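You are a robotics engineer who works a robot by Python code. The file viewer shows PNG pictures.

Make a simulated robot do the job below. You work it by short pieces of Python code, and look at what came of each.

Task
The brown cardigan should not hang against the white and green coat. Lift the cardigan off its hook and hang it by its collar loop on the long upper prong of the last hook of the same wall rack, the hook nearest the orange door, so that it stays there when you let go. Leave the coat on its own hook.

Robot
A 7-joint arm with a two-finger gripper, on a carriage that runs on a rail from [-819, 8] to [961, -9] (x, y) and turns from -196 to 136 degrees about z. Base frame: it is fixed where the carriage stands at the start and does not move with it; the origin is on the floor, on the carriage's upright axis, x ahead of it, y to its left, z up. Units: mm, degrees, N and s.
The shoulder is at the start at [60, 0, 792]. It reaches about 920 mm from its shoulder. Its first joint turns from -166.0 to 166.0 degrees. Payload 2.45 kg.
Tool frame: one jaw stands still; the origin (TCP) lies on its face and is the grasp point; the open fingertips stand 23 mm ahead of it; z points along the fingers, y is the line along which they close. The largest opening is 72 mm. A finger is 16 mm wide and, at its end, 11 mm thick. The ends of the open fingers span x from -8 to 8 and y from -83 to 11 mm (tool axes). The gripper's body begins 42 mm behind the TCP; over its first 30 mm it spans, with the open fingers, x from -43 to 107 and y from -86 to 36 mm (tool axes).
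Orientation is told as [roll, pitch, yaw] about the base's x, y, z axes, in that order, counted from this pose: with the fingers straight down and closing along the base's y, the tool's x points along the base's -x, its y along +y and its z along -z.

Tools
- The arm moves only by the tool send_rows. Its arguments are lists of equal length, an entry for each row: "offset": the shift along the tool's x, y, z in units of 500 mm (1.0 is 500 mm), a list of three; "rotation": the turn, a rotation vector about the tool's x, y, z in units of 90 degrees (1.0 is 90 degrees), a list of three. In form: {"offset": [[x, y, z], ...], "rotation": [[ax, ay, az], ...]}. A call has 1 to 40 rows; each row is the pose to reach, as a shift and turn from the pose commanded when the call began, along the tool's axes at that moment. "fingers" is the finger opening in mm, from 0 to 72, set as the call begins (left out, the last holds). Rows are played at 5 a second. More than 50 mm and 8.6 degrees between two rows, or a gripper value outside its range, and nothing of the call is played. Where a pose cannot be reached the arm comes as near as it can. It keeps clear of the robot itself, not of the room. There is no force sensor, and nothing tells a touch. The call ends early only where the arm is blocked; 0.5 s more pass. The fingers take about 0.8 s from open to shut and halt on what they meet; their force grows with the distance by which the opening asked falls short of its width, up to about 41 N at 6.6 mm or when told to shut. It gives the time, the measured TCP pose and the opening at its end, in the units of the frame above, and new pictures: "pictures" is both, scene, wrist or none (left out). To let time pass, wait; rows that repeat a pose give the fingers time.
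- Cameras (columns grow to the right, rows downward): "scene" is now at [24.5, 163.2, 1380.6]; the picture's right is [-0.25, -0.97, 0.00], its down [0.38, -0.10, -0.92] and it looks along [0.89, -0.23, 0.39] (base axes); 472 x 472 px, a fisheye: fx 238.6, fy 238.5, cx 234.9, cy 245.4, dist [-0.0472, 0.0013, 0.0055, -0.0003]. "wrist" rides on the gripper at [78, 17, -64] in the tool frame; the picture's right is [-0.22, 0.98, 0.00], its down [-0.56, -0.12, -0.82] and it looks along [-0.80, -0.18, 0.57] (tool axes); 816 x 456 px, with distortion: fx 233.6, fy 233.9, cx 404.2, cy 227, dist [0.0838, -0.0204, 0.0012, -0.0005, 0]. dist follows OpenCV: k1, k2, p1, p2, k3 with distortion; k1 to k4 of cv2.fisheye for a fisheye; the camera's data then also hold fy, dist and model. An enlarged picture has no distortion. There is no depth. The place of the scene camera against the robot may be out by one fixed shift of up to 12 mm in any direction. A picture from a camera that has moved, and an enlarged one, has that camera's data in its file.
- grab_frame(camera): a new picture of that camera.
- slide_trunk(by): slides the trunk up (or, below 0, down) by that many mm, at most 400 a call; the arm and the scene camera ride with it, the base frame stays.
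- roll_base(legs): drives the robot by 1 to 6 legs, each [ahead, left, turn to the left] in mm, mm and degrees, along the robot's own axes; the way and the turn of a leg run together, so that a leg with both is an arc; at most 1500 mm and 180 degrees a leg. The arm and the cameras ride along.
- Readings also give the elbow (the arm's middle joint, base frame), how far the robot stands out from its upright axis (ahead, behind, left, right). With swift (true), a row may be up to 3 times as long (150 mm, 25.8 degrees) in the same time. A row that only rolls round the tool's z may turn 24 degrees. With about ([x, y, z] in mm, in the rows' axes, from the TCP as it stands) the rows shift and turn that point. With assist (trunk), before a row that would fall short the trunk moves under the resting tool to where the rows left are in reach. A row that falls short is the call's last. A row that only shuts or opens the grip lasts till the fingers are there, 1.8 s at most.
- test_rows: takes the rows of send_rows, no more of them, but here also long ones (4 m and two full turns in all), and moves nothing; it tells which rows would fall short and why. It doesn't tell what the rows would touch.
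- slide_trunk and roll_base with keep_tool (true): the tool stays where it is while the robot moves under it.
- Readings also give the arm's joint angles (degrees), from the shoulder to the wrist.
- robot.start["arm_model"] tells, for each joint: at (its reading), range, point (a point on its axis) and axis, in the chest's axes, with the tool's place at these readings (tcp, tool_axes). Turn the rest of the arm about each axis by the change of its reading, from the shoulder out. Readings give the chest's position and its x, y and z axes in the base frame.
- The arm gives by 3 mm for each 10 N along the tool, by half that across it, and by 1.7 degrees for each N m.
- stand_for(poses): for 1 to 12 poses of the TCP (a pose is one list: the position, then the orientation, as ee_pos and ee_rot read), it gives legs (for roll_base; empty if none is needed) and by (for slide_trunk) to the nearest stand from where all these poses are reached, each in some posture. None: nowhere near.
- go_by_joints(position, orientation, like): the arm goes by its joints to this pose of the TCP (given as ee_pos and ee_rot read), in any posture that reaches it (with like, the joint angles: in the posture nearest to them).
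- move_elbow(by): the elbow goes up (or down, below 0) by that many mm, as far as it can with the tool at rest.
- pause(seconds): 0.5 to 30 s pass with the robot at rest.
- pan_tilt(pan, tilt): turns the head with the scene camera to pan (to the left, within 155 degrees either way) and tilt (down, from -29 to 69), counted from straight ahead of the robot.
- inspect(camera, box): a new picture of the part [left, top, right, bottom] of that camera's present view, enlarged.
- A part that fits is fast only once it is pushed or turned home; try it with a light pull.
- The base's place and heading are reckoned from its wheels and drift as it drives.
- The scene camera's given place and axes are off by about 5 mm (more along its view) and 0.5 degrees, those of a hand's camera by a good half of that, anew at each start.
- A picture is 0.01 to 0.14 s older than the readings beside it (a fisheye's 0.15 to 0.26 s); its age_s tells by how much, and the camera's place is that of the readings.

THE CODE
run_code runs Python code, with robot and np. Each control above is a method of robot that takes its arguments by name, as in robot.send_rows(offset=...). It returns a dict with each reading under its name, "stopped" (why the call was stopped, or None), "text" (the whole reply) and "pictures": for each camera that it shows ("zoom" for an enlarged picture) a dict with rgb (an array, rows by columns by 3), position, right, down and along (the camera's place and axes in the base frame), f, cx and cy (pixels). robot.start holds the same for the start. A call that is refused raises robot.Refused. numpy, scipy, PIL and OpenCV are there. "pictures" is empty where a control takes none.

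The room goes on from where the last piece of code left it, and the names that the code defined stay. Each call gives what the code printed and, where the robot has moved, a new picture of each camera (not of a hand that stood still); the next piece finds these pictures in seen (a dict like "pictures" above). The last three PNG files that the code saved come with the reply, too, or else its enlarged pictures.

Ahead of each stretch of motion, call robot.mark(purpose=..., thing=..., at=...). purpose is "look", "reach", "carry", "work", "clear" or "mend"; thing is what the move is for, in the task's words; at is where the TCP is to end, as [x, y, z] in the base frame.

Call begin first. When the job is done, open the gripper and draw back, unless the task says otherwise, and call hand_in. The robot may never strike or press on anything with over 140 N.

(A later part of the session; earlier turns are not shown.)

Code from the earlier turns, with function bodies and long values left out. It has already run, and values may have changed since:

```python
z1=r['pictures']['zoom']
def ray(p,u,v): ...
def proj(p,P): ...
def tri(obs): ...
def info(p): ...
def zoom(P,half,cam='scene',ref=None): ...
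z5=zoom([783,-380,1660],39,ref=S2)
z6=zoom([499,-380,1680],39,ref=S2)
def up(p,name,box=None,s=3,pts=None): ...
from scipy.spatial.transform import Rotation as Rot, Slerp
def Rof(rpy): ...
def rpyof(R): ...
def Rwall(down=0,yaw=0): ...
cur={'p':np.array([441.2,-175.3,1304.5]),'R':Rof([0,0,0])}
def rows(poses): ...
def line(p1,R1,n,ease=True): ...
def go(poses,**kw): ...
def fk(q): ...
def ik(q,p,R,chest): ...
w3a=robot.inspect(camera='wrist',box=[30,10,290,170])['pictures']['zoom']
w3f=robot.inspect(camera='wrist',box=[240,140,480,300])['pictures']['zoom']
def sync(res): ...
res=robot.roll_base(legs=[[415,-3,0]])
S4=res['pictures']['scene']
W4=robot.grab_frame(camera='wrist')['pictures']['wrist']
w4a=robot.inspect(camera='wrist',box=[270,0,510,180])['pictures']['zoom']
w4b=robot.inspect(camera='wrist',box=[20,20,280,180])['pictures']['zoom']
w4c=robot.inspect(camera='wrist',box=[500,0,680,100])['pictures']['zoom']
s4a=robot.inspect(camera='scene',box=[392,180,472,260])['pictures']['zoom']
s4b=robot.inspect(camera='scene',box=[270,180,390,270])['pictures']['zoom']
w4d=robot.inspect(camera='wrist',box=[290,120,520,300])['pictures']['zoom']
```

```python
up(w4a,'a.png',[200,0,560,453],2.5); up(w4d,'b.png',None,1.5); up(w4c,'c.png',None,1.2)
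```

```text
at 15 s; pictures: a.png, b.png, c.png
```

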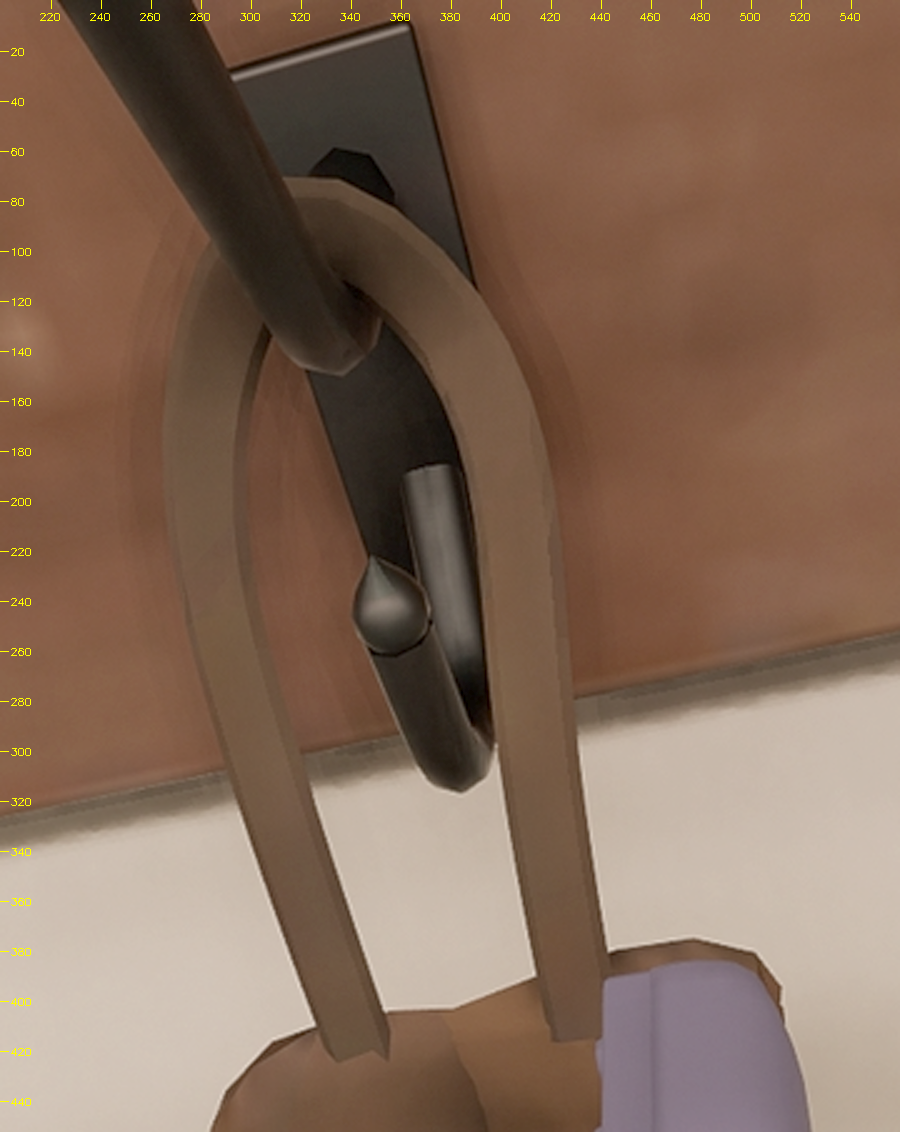

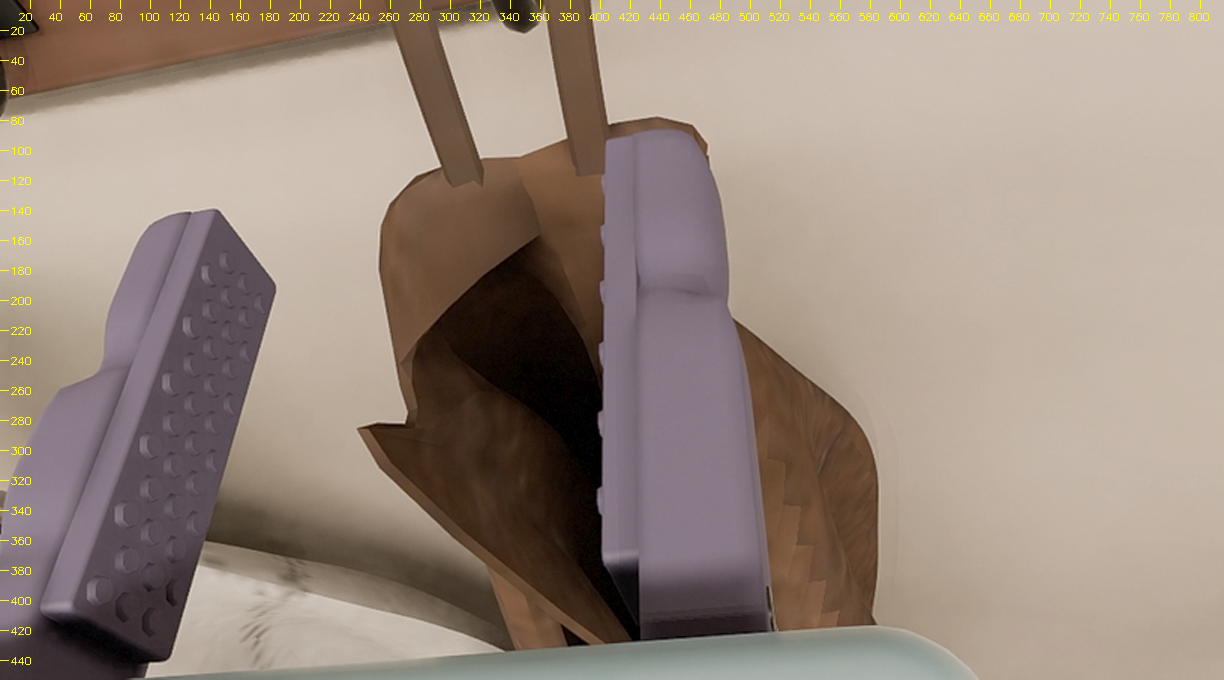

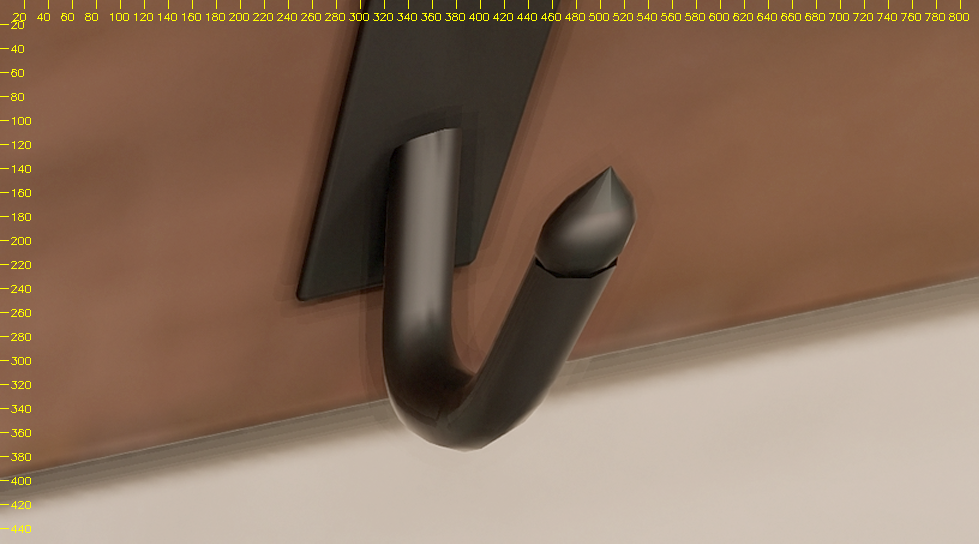

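```python
from scipy.optimize import least_squares
T3=(np.array([329.3,-238.8,1640.7]),Rof([37,90,127])); T4=(np.array([743.4,-243.9,1641.3]),Rof([0.2,90,89.8]))
OBS=[ # (picture, cam, stand, hook, feature, u, v)
*[(w3a,'w',0,5,f,u,v) for f,u,v in [('T',124,77),('L',510,323),('TL',449,136),('TR',514,118),('BR',665,314)]],
*[(w3a,'w',0,4,f,u,v) for f,u,v in [('L',126,410),('TL',72,245),('TR',124,231),('BR',329,386)]],
*[(w4b,'w',1,2,f,u,v) for f,u,v in [('T',119,63),('L',515,304),('TL',453,119),('TR',519,99),('BR',675,292)]],
*[(w4b,'w',1,1,f,u,v) for f,u,v in [('L',134,391),('TL',80,228),('TR',133,213),('BR',342,365)]],
*[(w4a,'w',1,3,f,u,v) for f,u,v in [('L',348,221),('TR',362,9)]],
*[(w4c,'w',1,4,f,u,v) for f,u,v in [('L',508,138),('BL',249,250),('BR',394,219)]],
*[(s4a,'s',1,5,f,u,v) for f,u,v in [('T',155,178),('L',155,281),('TR',190,236),('BR',186,318),('BL',140,318)]],
*[(s4b,'s',1,4,f,u,v) for f,u,v in [('T',328,140),('L',343,252),('TR',392,202),('BR',389,293)]],
*[(s4b,'s',1,3,f,u,v) for f,u,v in [('T',122,171),('L',139.5,257),('TR',184,217.5),('BR',183,290)]],
*[(z5,'s',0,3,f,u,v) for f,u,v in [('T',189,153.5),('L',222,256),('TR',283,208),('BR',283,296)]],
*[(z5,'s',0,4,f,u,v) for f,u,v in [('T',323,134)]],
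*[(z6,'s',0,5,f,u,v) for f,u,v in [('T',163,172),('L',196,305)]],
]
FOBS=[(w3f,'w',T3,(8,0.5,23),527,48),(w3f,'w',T3,(8,-50.3,23),232,100),(w3f,'w',T3,(-8,-50.3,23),278,158),
      (s4b,'s',T4,(8,7,22.5),112,245),(s4b,'s',T4,(-8,7,22.5),112,271)]
def corr(p,c):
    q=dict(p);B=np.array([p['right'],p['down'],p['along']]).T
    q['position']=p['position']+B@c[:3];B2=B@Rot.from_rotvec(c[3:6],degrees=True).as_matrix()
    q['right'],q['down'],q['along']=B2.T;return q
def unpack(x): return dict(o=x[0:3],yaw=x[3],sp=x[4],T=x[5:7],L=x[7:9],w=x[9],h=x[10],cw=x[11:17],cs=x[17:23],dr=x[23:26])
def feat(m,hook,f):
    loc={'T':(0,*m['T']),'L':(0,*m['L']),'TL':(m['w'],0,m['h']),'TR':(-m['w'],0,m['h']),'BL':(m['w'],0,-m['h']),'BR':(-m['w'],0,-m['h'])}[f] if isinstance(f,str) else f
    return m['o']+Rot.from_euler('z',m['yaw'],degrees=True).apply(np.array(loc,float)+[(3-hook)*m['sp'],0,0])
def instand(m,P,st):
    if st==1: return P
    return Rot.from_euler('z',m['dr'][2],degrees=True).apply(P)+[m['dr'][0],m['dr'][1],0]
def resid(x,show=False):
    m=unpack(x);R=[]
    for p,c,st,h,f,u,v in OBS:
        P=instand(m,feat(m,h,f),st);q=corr(p,m['c'+c]);o,d=ray(q,u,v);e=np.cross(P-o,d)
        R+=list(e/(0.4 if c=='w' else 0.6))
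        if show: print(c,st,h,f,round(np.linalg.norm(e),2),end=' | ')
    for p,c,T,loc,u,v in FOBS:
        P=T[0]+T[1]@np.array(loc);o,d=ray(corr(p,m['c'+c]),u,v);e=np.cross(P-o,d);R+=list(e/(0.7 if c=='w' else 1.5))
        if show: print('F',c,round(np.linalg.norm(e),2),end=' | ')
    R+=list(m['cw']/[2.5,2.5,3,.3,.3,.3])+list(m['cs']/[8,8,10,.5,.5,.5])+list(m['dr']/[4,3,.3])
    return np.array(R)
x0=np.r_[763,-390,1653,0,140,62,60,38,-3,11,28,np.zeros(15)]
sol=least_squares(resid,x0,loss='soft_l1');M=unpack(sol.x);resid(sol.x,True)
np.set_printoptions(precision=2,suppress=True)
print();print(M);print(np.sqrt(np.diag(np.linalg.inv(sol.jac.T@sol.jac))))
for h in (3,5): print(h,feat(M,h,'T'),feat(M,h,'L'))
```

```text
w 0 5 T 0.6 | w 0 5 L 0.14 | w 0 5 TL 0.65 | w 0 5 TR 0.36 | w 0 5 BR 0.22 | w 0 4 L 0.49 | w 0 4 TL 0.47 | w 0 4 TR 0.23 | w 0 4 BR 0.3 | w 1 2 T 0.22 | w 1 2 L 0.22 | w 1 2 TL 0.21 | w 1 2 TR 0.23 | w 1 2 BR 0.13 | w 1 1 L 0.27 | w 1 1 TL 0.29 | w 1 1 TR 0.53 | w 1 1 BR 0.56 | w 1 3 L 0.29 | w 1 3 TR 0.26 | w 1 4 L 0.22 | w 1 4 BL 0.14 | w 1 4 BR 0.22 | s 1 5 T 0.5 | s 1 5 L 0.29 | s 1 5 TR 0.12 | s 1 5 BR 0.41 | s 1 5 BL 0.26 | s 1 4 T 0.17 | s 1 4 L 0.16 | s 1 4 TR 0.49 | s 1 4 BR 0.6 | s 1 3 T 0.18 | s 1 3 L 0.65 | s 1 3 TR 0.53 | s 1 3 BR 0.53 | s 0 3 T 0.1 | s 0 3 L 0.65 | s 0 3 TR 0.31 | s 0 3 BR 0.49 | s 0 4 T 0.39 | s 0 5 T 0.51 | s 0 5 L 0.13 | F w 0.47 | F w 0.56 | F w 0.8 | F s 2.17 | F s 2.39 | 
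{'o': array([ 766.93, -385.31, 1646.15]), 'yaw': np.float64(-0.7936251643657367), 'sp': np.float64(138.73709813984686), 'T': array([62.64, 59.65]), 'L': array([40.06, -2.85]), 'w': np.float64(10.478468621476205), 'h': np.float64(27.86473732519994), 'cw': array([ 0.91,  1.24,  2.77,  0.01,  0.13, -0.26]), 'cs': array([-1.77,  8.25,  3.79,  0.07, -0.1 ,  0.21]), 'dr': array([-3.81, -2.95,  0.15])}
[1.   2.22 1.03 0.28 1.59 0.85 0.78 0.56 0.26 0.2  0.34 0.74 0.74 1.55
 0.22 0.16 0.22 2.89 2.46 5.23 0.19 0.28 0.26 4.68 2.45 0.14]
3 [ 767.8  -322.67 1705.8 ] [ 767.49 -345.26 1643.3 ]
5 [ 490.35 -318.83 1705.8 ] [ 490.04 -341.41 1643.3 ]
at 15 s; pictures: none, as the robot has not moved
```

```python
def C(p,cam,st=1):
    q=corr(p,M['c'+cam])
    if st==0:
        Q=Rot.from_euler('z',-M['dr'][2],degrees=True)
        q['position']=Q.apply(q['position']-[M['dr'][0],M['dr'][1],0])
        for k in ('right','down','along'): q[k]=Q.apply(q[k])
    return q
from scipy.interpolate import splprep,splev
def dense(pts):
    tck,u=splprep(np.array(pts,float).T,s=0,k=2);return np.array(splev(np.linspace(0,1,300),tck)).T
def curve(pa,A,pb,B):
    Bd=dense(B);Rb=[ray(pb,*b) for b in Bd];out=[]
    for a in A:
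        o,d=ray(pa,*a);e=[abs((o2-o)@np.cross(d,d2))/np.linalg.norm(np.cross(d,d2)) for o2,d2 in Rb]
        i=int(np.argmin(e));P,er=tri([(pa,*a),(pb,*Bd[i])]);out.append(P);print(P,er)
    return np.array(out)
cw=C(w4a,'w');cz=C(z5,'s',0)
near=curve(cw,[(431,414),(424,360),(417,300),(412,240),(404,190),(390,145),(365,108)],cz,[(197,327),(201,302),(209,281),(221,264),(234,248),(242,234),(242,222),(236,214)])
print()
far=curve(cw,[(343,421),(325,370),(305,305),(289,245),(281,190),(284,145)],cz,[(175,321),(181,297),(190,273),(201,256),(214,240),(225,227),(232,217)])
print('apex',tri([(cw,328,88),(cz,236,216)]))
print('prong')
pr=curve(C(w4b,'w'),[(240,132),(300,157),(380,190),(440,213),(480,218),(505,195),(525,165)],cz,[(190,163),(200,180),(213,200),(228,222),(238,231),(252,232),(273,228)]) if False else None
# prong profile: rays of hook 2 cut with its own vertical plane
def onplane(p,u,v,h):
    o,d=ray(p,u,v);n=Rot.from_euler('z',M['yaw'],degrees=True).apply([1,0,0]);O=feat(M,h,(0,0,0))
    P=o+d*((O-o)@n)/(d@n);return Rot.from_euler('z',-M['yaw'],degrees=True).apply(P-O)
PR=np.array([onplane(C(w4b,'w'),*a,2) for a in [(165,105),(240,135),(300,159),(380,191),(440,214),(480,216),(505,195),(525,165)]]);print(PR+[0,M['o'][1],M['o'][2]])
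LO=np.array([onplane(C(w4b,'w'),*a,2) for a in [(533,322),(570,350),(605,369),(635,350),(630,310),(610,265)]]);print(LO+[0,M['o'][1],M['o'][2]])
print('collar corner far',tri([(C(w4d,'w'),239,285),(cz,94,351)]))
print('collar corner near',tri([(C(z1,'s',0),259,176),(cz,186,346)]))
```

```text
[ 755.84 -319.89 1599.88] [0.4, 0.4]
[ 754.12 -322.22 1615.65] [0.0, 0.0]
[ 752.69 -327.88 1629.23] [0.0, 0.0]
[ 751.43 -336.45 1639.83] [0.1, 0.1]
[ 751.52 -344.41 1647.97] [0.0, 0.0]
[ 753.15 -351.06 1655.53] [0.1, 0.1]
[ 757.23 -354.69 1662.98] [0.0, 0.0]

[ 780.93 -319.47 1603.06] [0.2, 0.2]
[ 781.56 -324.16 1616.99] [0.0, 0.0]
[ 781.88 -331.   1632.29] [0.0, 0.0]
[ 782.68 -340.01 1643.58] [0.0, 0.0]
[ 781.96 -348.47 1652.9 ] [0.0, 0.0]
[ 778.73 -353.94 1660.2 ] [0.1, 0.1]
apex (array([ 764.32, -354.55, 1668.43]), [0.1, 0.1])
prong
[[  -0.   -322.   1699.29]
 [  -0.   -327.88 1691.8 ]
 [   0.   -333.26 1684.95]
 [   0.   -341.59 1674.33]
 [  -0.   -349.15 1665.11]
 [   0.   -358.01 1659.94]
 [   0.   -369.55 1659.49]
 [   0.   -382.88 1661.  ]]
[[  -0.   -345.16 1637.65]
 [   0.   -347.22 1626.99]
 [  -0.   -351.43 1616.94]
 [   0.   -365.75 1612.92]
 [   0.   -375.95 1620.35]
 [  -0.   -382.46 1631.71]]
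collar corner far (array([ 804.92, -275.76, 1585.04]), [0.1, 0.1])
collar corner near (array([ 739.74, -300.77, 1589.97]), [1.6, 1.6])
at 15 s; pictures: none, as the robot has not moved
```

```python
RG=Rwall(5,-0.8)
robot.mark(purpose='reach',thing='collar loop of the brown cardigan',at=[747,-314,1621])
res=go(line([747,-314,1621],RG,7),pictures='both')
T5=(np.array(res['ee_pos']),Rof(res['ee_rot']))
W5=res['pictures']['wrist'];S5=res['pictures']['scene']
w5a=robot.inspect(camera='wrist',box=[230,0,530,300])['pictures']['zoom']
s5a=robot.inspect(camera='scene',box=[275,190,353,268])['pictures']['zoom']
up(C(w5a,'w'),'a.png',None,1.6,pts=np.r_[near,far,[feat(M,3,'L')]]);up(s5a,'b.png',None,1.6)
```

```text
{'time': 16.4, 'ee_pos': [747.4, -314.8, 1620.9], 'ee_rot': [0.4, 85.0, 89.8], 'finger_gap': 49.8, 'joint angles': [-0.1, -5.0, -22.0, 76.8, -104.1, 83.9, -135.0], 'elbow': [474.2, -18.4, 1500.6], 'chest position': [414.6, -3.0, 1094.0]}
at 16 s; pictures: scene, wrist, a.png, b.png
```

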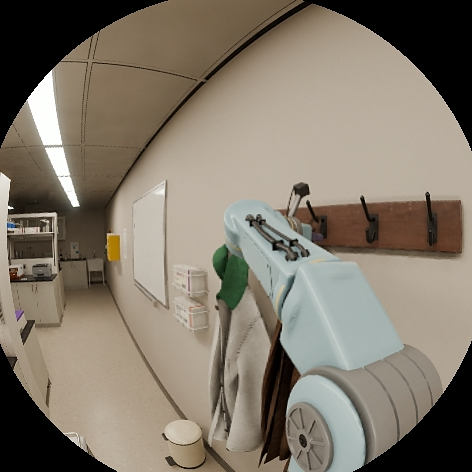

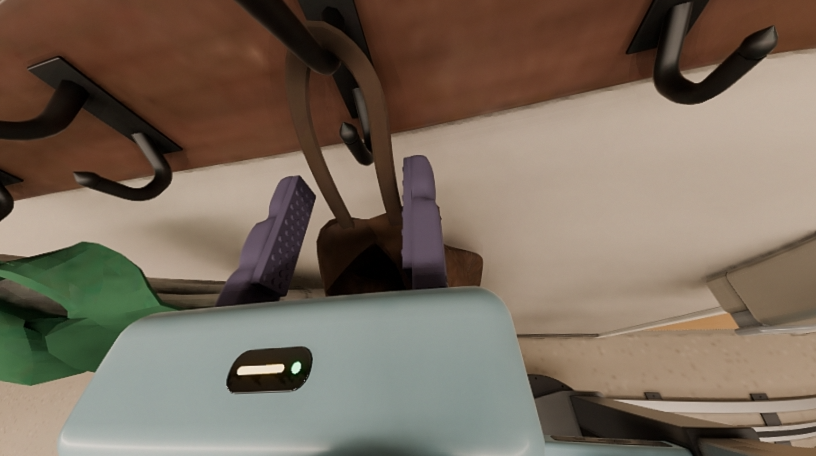

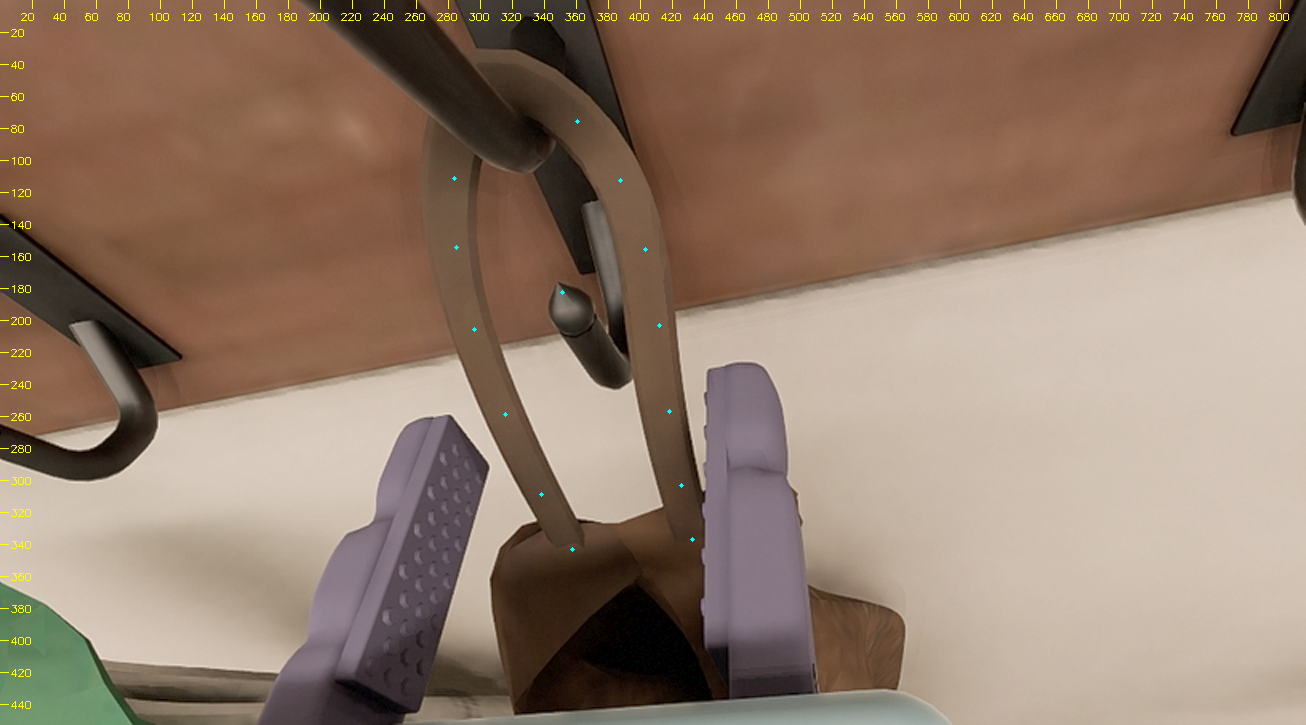

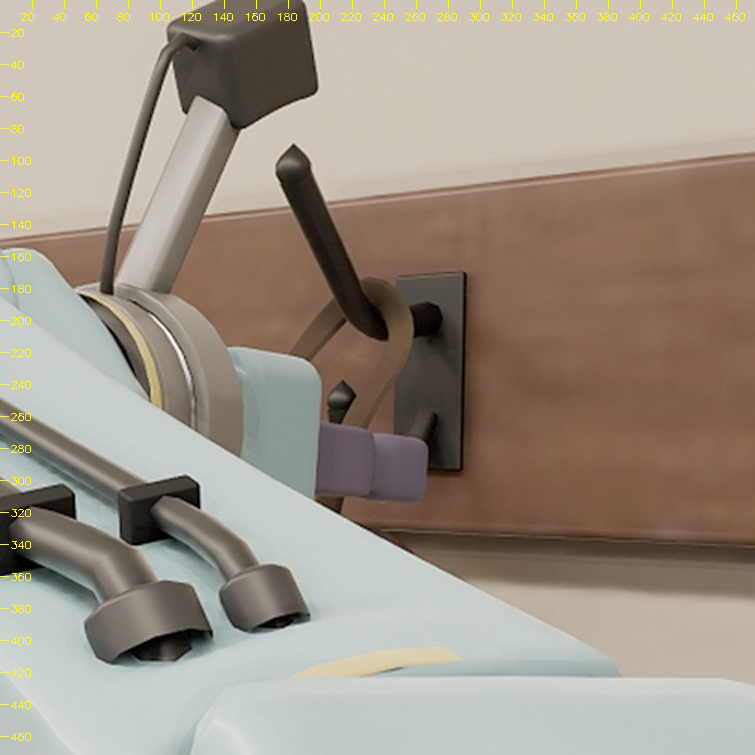

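```python
robot.mark(purpose='reach',thing='collar loop of the brown cardigan',at=[751,-314,1621])
res=go(line([750.5,-314,1621],RG,2),fingers=23,pictures='none')
def look(wb=[230,0,530,300],sb=[275,190,353,268],pts=None):
    w=robot.inspect(camera='wrist',box=wb)['pictures']['zoom']
    s=robot.inspect(camera='scene',box=sb)['pictures']['zoom']
    up(C(w,'w'),'a.png',None,1.6,pts=pts);up(C(s,'s'),'b.png',None,1.6,pts=pts);return w,s
w6,s6=look()
```

```text
{'time': 17.3, 'ee_pos': [750.8, -316.7, 1619.9], 'ee_rot': [-0.7, 84.8, 88.7], 'finger_gap': 36.1, 'joint angles': [0.0, -4.4, -22.1, 76.2, -103.7, 84.0, -135.1], 'elbow': [480.5, -18.8, 1501.8], 'chest position': [414.5, -3.3, 1094.0]}
at 17 s; pictures: scene, wrist, a.png, b.png
```

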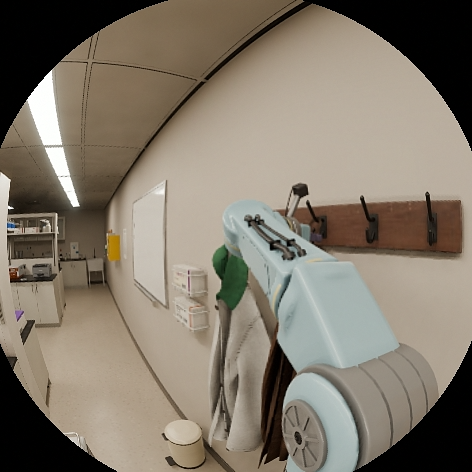

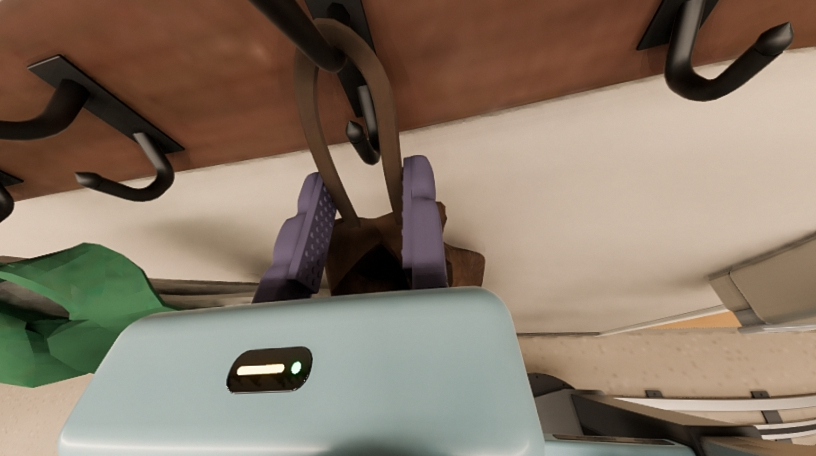

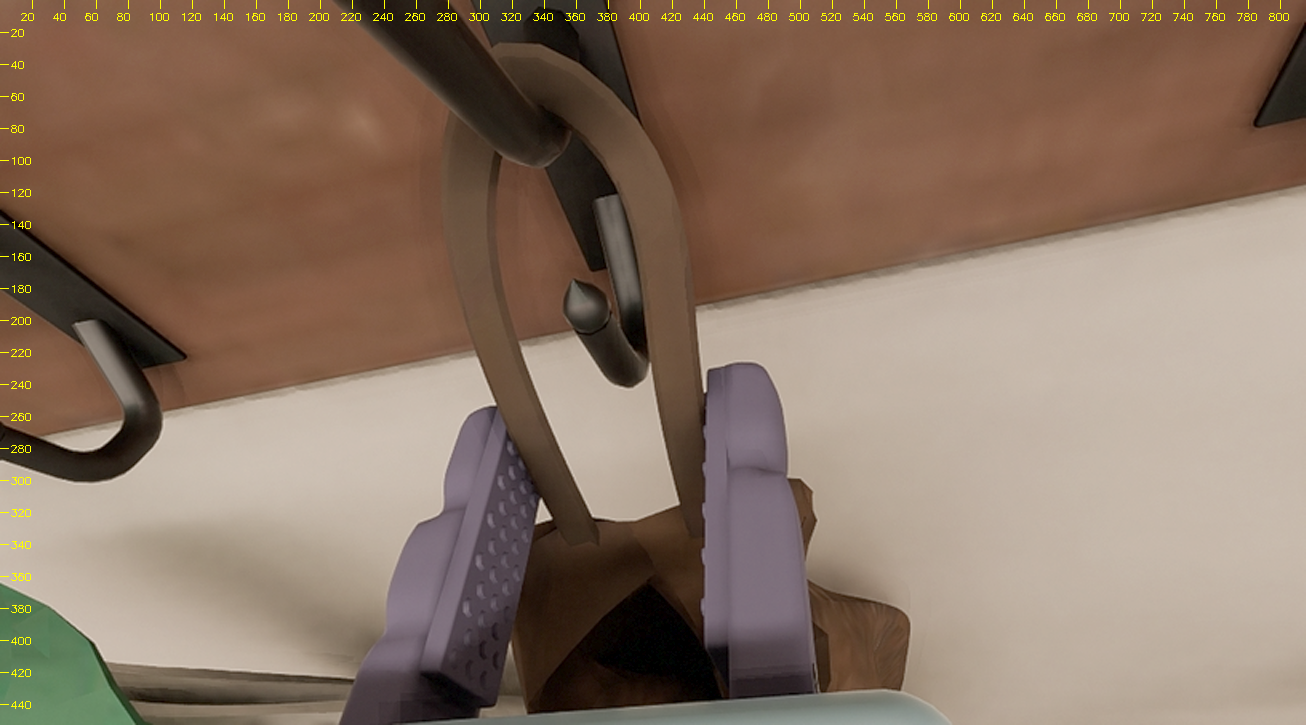

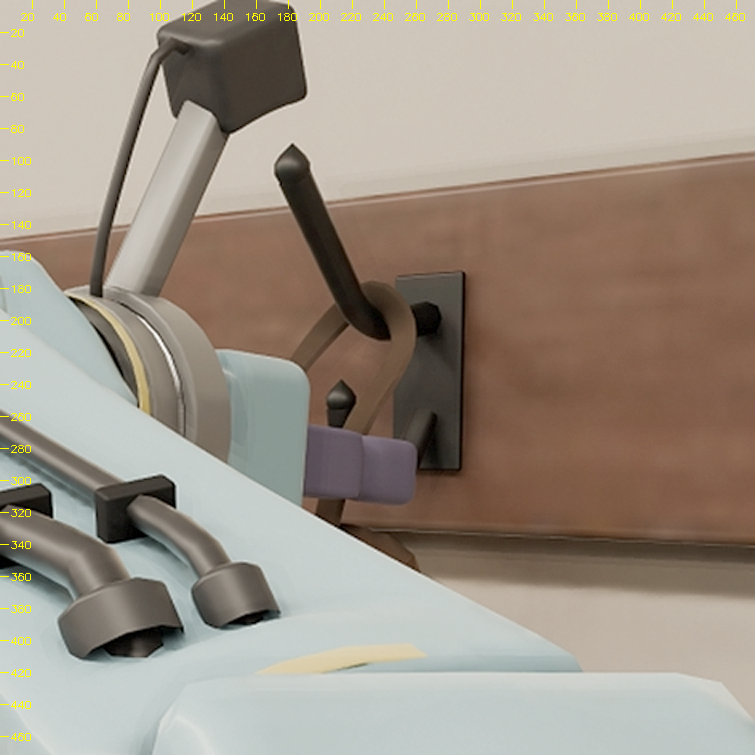

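```python
robot.mark(purpose='carry',thing='brown cardigan',at=[751,-296,1657])
p0=cur['p'].copy()
res=go([(p0+d,RG) for d in np.array([[0,1,4],[0,4,12],[0,9,21],[0,14,29],[0,17,34]])])
w7,s7=look(sb=[265,180,343,258])
```

```text
{'time': 18.8, 'ee_pos': [750.8, -298.0, 1653.2], 'ee_rot': [1.4, 84.9, 90.7], 'finger_gap': 36.6, 'joint angles': [-0.5, -2.8, -20.5, 68.2, -103.5, 88.0, -143.1], 'elbow': [491.1, -16.3, 1501.2], 'chest position': [414.6, -3.4, 1094.1]}
at 19 s; pictures: scene, wrist, a.png, b.png
```

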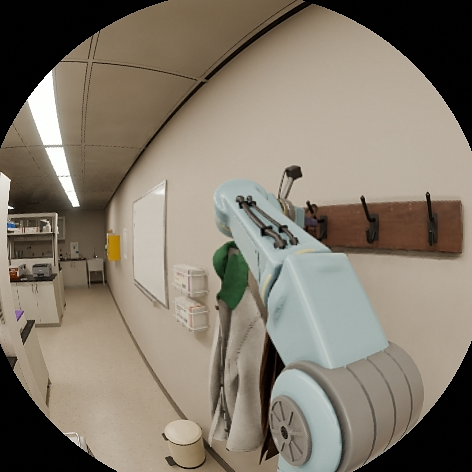

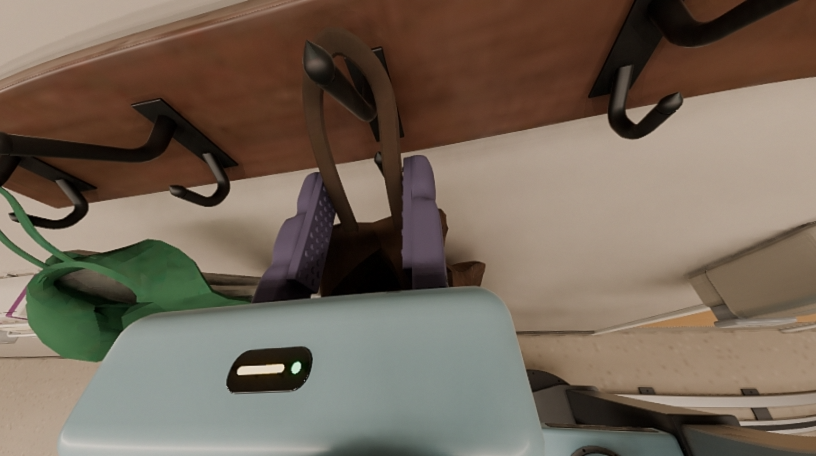

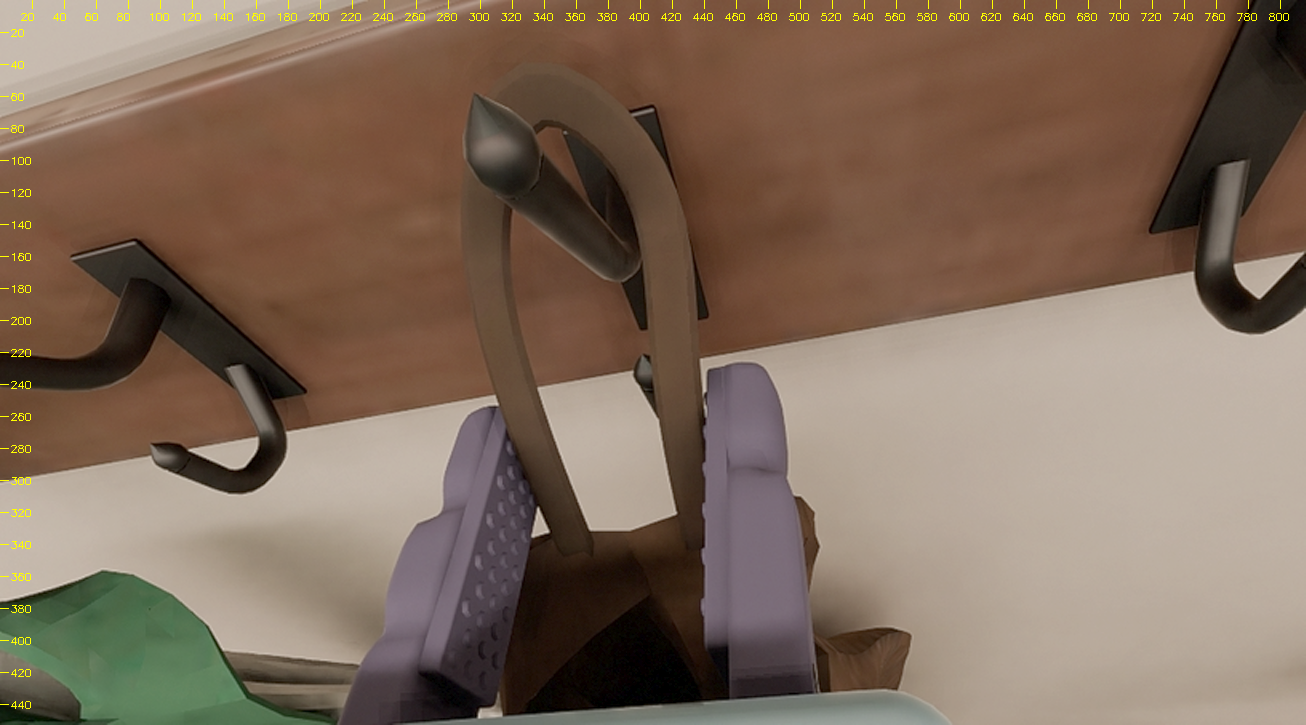

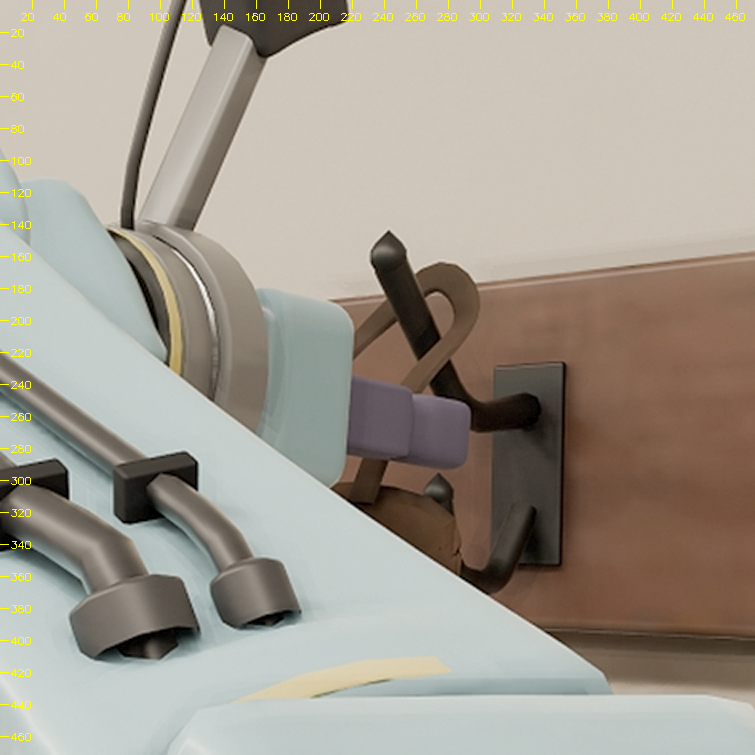

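```python
robot.mark(purpose='carry',thing='brown cardigan',at=[751,-240,1692])
res=go([(np.array([750.5,y,z]),RG) for y,z in [(-293,1661),(-286,1671),(-277,1681),(-265,1688),(-253,1691),(-244,1692),(-240,1692)]])
w8,s8=look(sb=[240,160,340,260])
```

```text
{'time': 20.6, 'ee_pos': [750.4, -241.4, 1692.0], 'ee_rot': [1.8, 84.9, 91.2], 'finger_gap': 36.6, 'joint angles': [-4.4, -1.2, -14.8, 58.4, -111.9, 101.4, -155.2], 'elbow': [501.6, -10.1, 1499.8], 'chest position': [414.7, -3.3, 1094.0]}
at 21 s; pictures: scene, wrist, a.png, b.png
```

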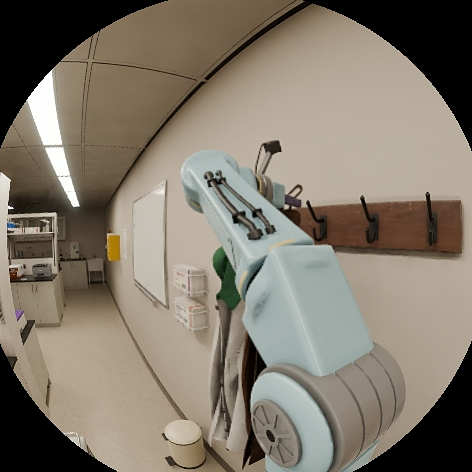

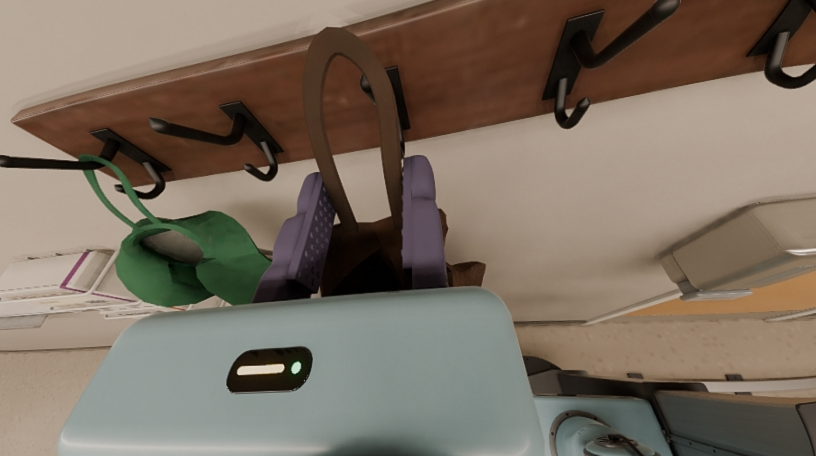

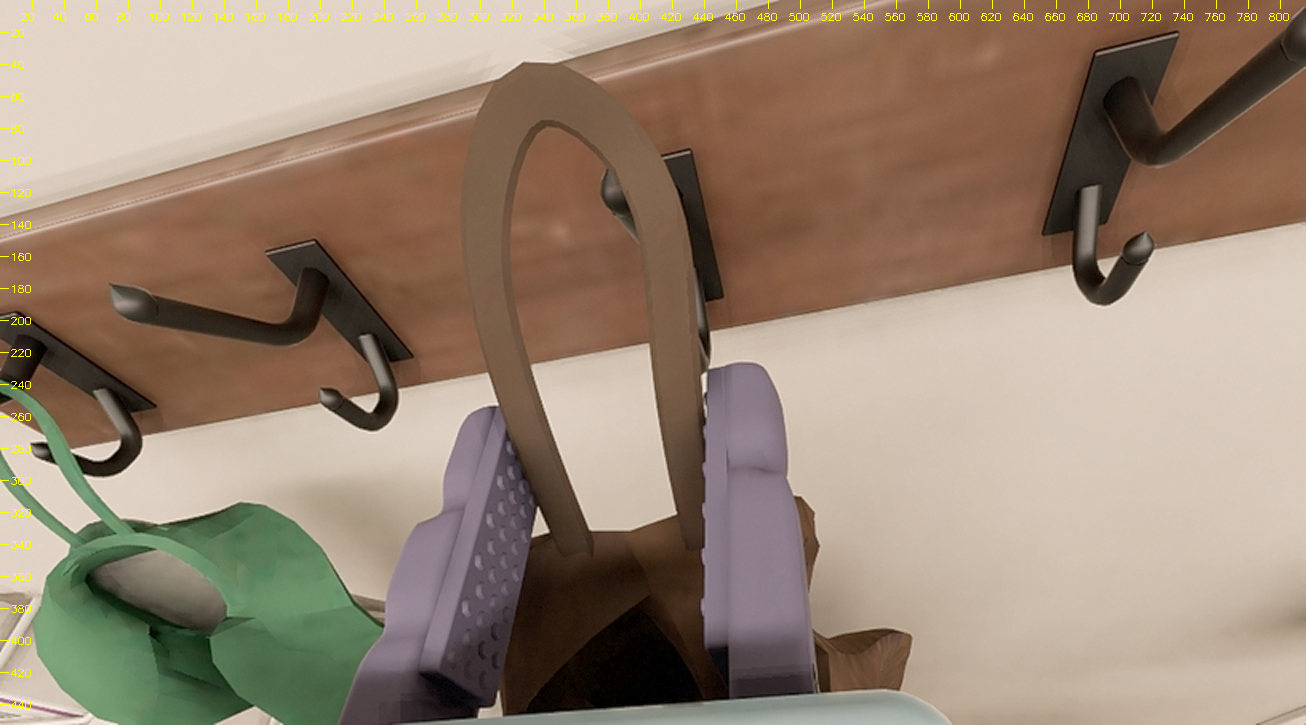

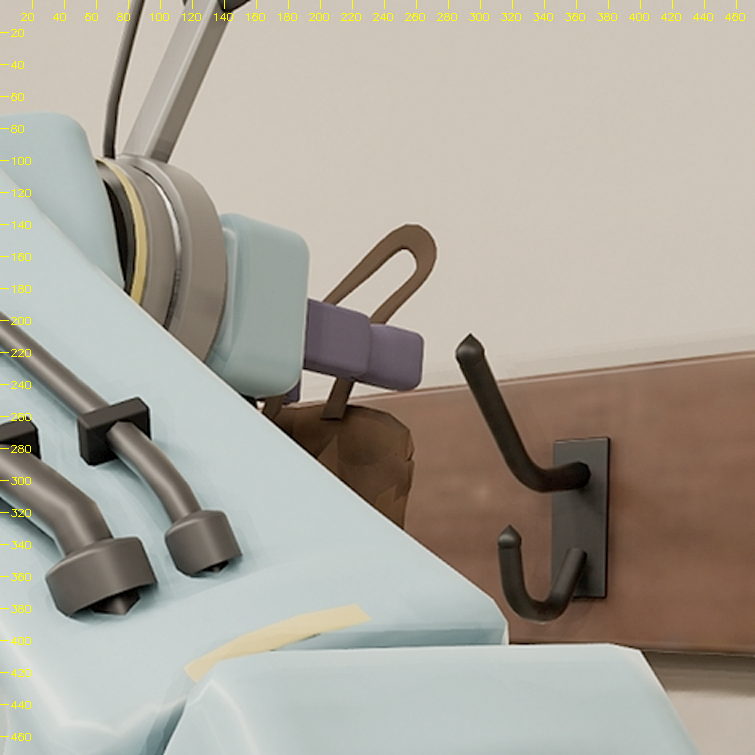

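```python
T8=(np.array(res['ee_pos']),Rof(res['ee_rot'])); cmd8=cur['p'].copy()
robot.mark(purpose='carry',thing='brown cardigan',at=[473,-238,1692])
res=robot.roll_base(legs=[[-277.5,1.5,0]]); print(res['text'])
T9=(np.array(res['ee_pos']),Rof(res['ee_rot']))
w9,s9=look(sb=[240,160,340,260],pts=[feat(M,h,f) for h in (4,5) for f in ('T','L','TL','TR','BR')])
```

```text
time: 22.8
ee_pos: [477.5, -238.5, 1692.1]
ee_rot: [1.0, 85.0, 90.2]
finger_gap: 36.6
joint angles: [-4.4, -1.1, -14.9, 58.4, -111.9, 101.3, -155.2]
elbow: [234.0, -11.6, 1500.3]
trunk travel left (down, up): [-577.0, 13.0]
robot x, y, heading: [139.0, 2.5, -0.4]
stands out: [1028.0, 1173.0, 221.0, 259.0]
chest position: [142.8, -1.2, 1094.7]
chest axes: [[1.0, -0.0084, -0.0001], [0.0084, 1.0, -0.0002], [0.0001, 0.0002, 1.0]]
head pan, tilt: [-35.9, 3.0]
at 23 s; pictures: scene, wrist, a.png, b.png
```

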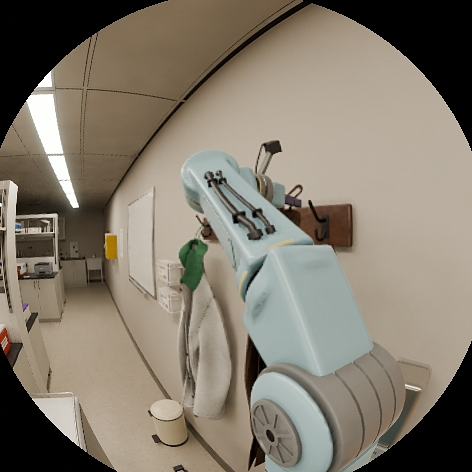

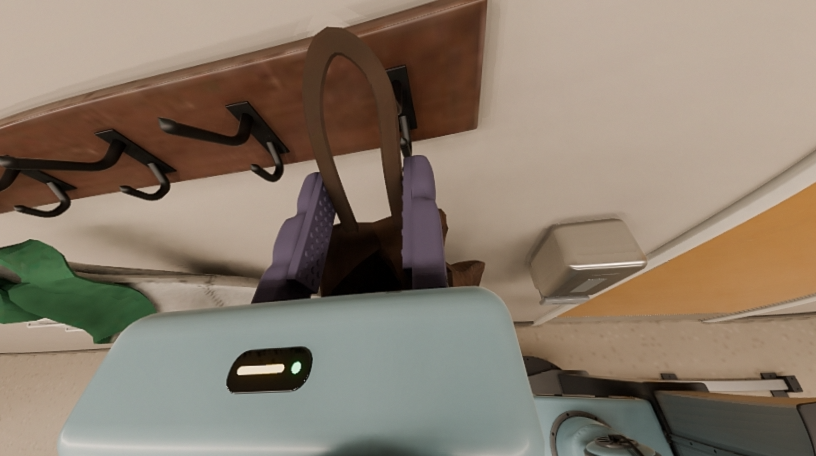

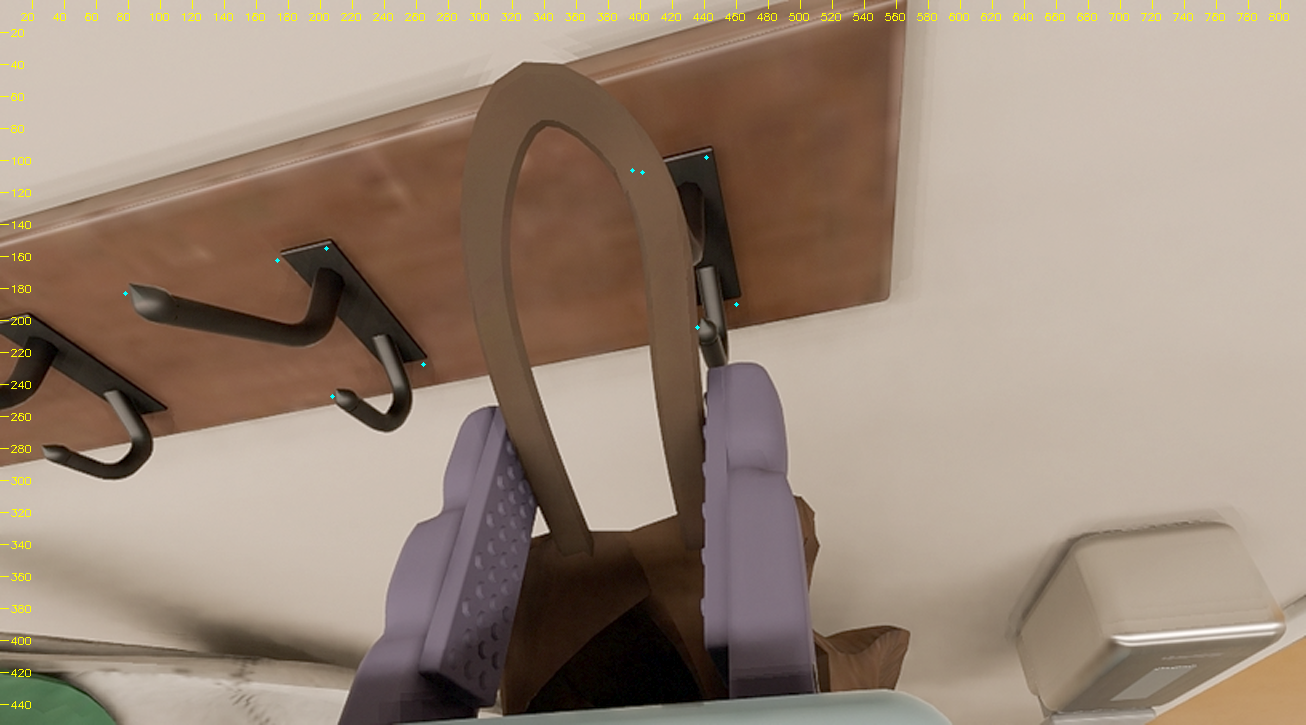

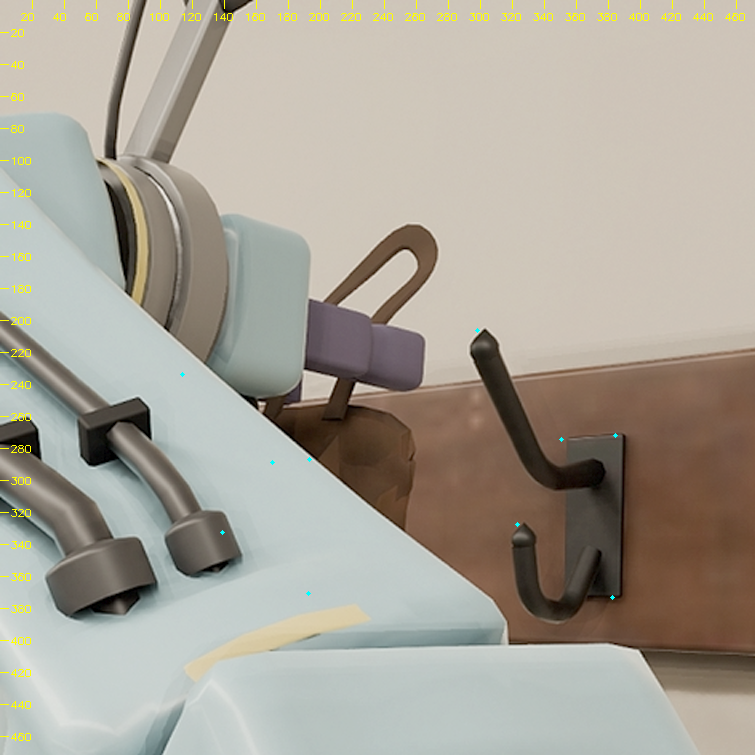

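```python
def fitshift(obs):
    def f(x):
        R=[]
        for p,h,ft,u,v in obs:
            o,d=ray(p,u,v);R+=list(np.cross(feat(M,h,ft)+x-o,d))
        return R
    s=least_squares(f,np.zeros(3));return s.x,np.abs(s.fun).max()
a,b=C(w8,'w'),C(s8,'s')
d8,e8=fitshift([(a,3,'TR',431,93),(a,3,'BR',451,186),(a,2,'T',68,177),(a,2,'L',200,243),(a,2,'TR',197,150),(a,2,'BR',258,222),(b,3,'T',293.5,208),(b,3,'L',319,327),(b,3,'TR',379,273),(b,3,'BR',378,373)])
a,b=C(w9,'w'),C(s9,'s')
d9,e9=fitshift([(a,5,'TR',444,91.5),(a,5,'BR',462.5,185),(a,4,'T',81,177),(a,4,'L',210,243),(a,4,'TR',207,150),(a,4,'BR',267,222),(b,5,'T',303,205),(b,5,'L',328,325),(b,5,'TR',389,270.5),(b,5,'BR',387,372)])
print(d8,e8,d9,e9)
rel8=feat(M,3,'T')+d8-T8[0]; rel9=feat(M,5,'T')+d9-T9[0]; print(rel8,rel9,rel9-rel8)
print('tip5',feat(M,5,'T')+d9,'tip3',feat(M,3,'T')+d8)
print('apex inner rel',tri([(a,343,76),(b,257,157)])[0]-T9[0],tri([(a,343,76),(b,257,157)])[1])
print('apex outer rel',tri([(a,337,39),(b,259,140)])[0]-T9[0])
print('near foot rel',tri([(a,434,343),(b,208,261)])[0]-T9[0])
```

```text
[ 1.93 -2.27  0.2 ] 1.236277809673723 [-1.66 -2.58  0.88] 0.7633132861274703
[ 19.33 -83.54  14.  ] [ 11.19 -82.91  14.58] [-8.14  0.63  0.58]
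tip5 [ 488.69 -321.41 1706.68] tip3 [ 769.73 -324.94 1706.  ]
apex inner rel [ 18.4  -53.58  36.96] [0.0, 0.0]
apex outer rel [ 16.07 -52.27  45.06]
near foot rel [  7.43  -2.62 -19.42]
at 23 s; pictures: none, as the robot has not moved
```

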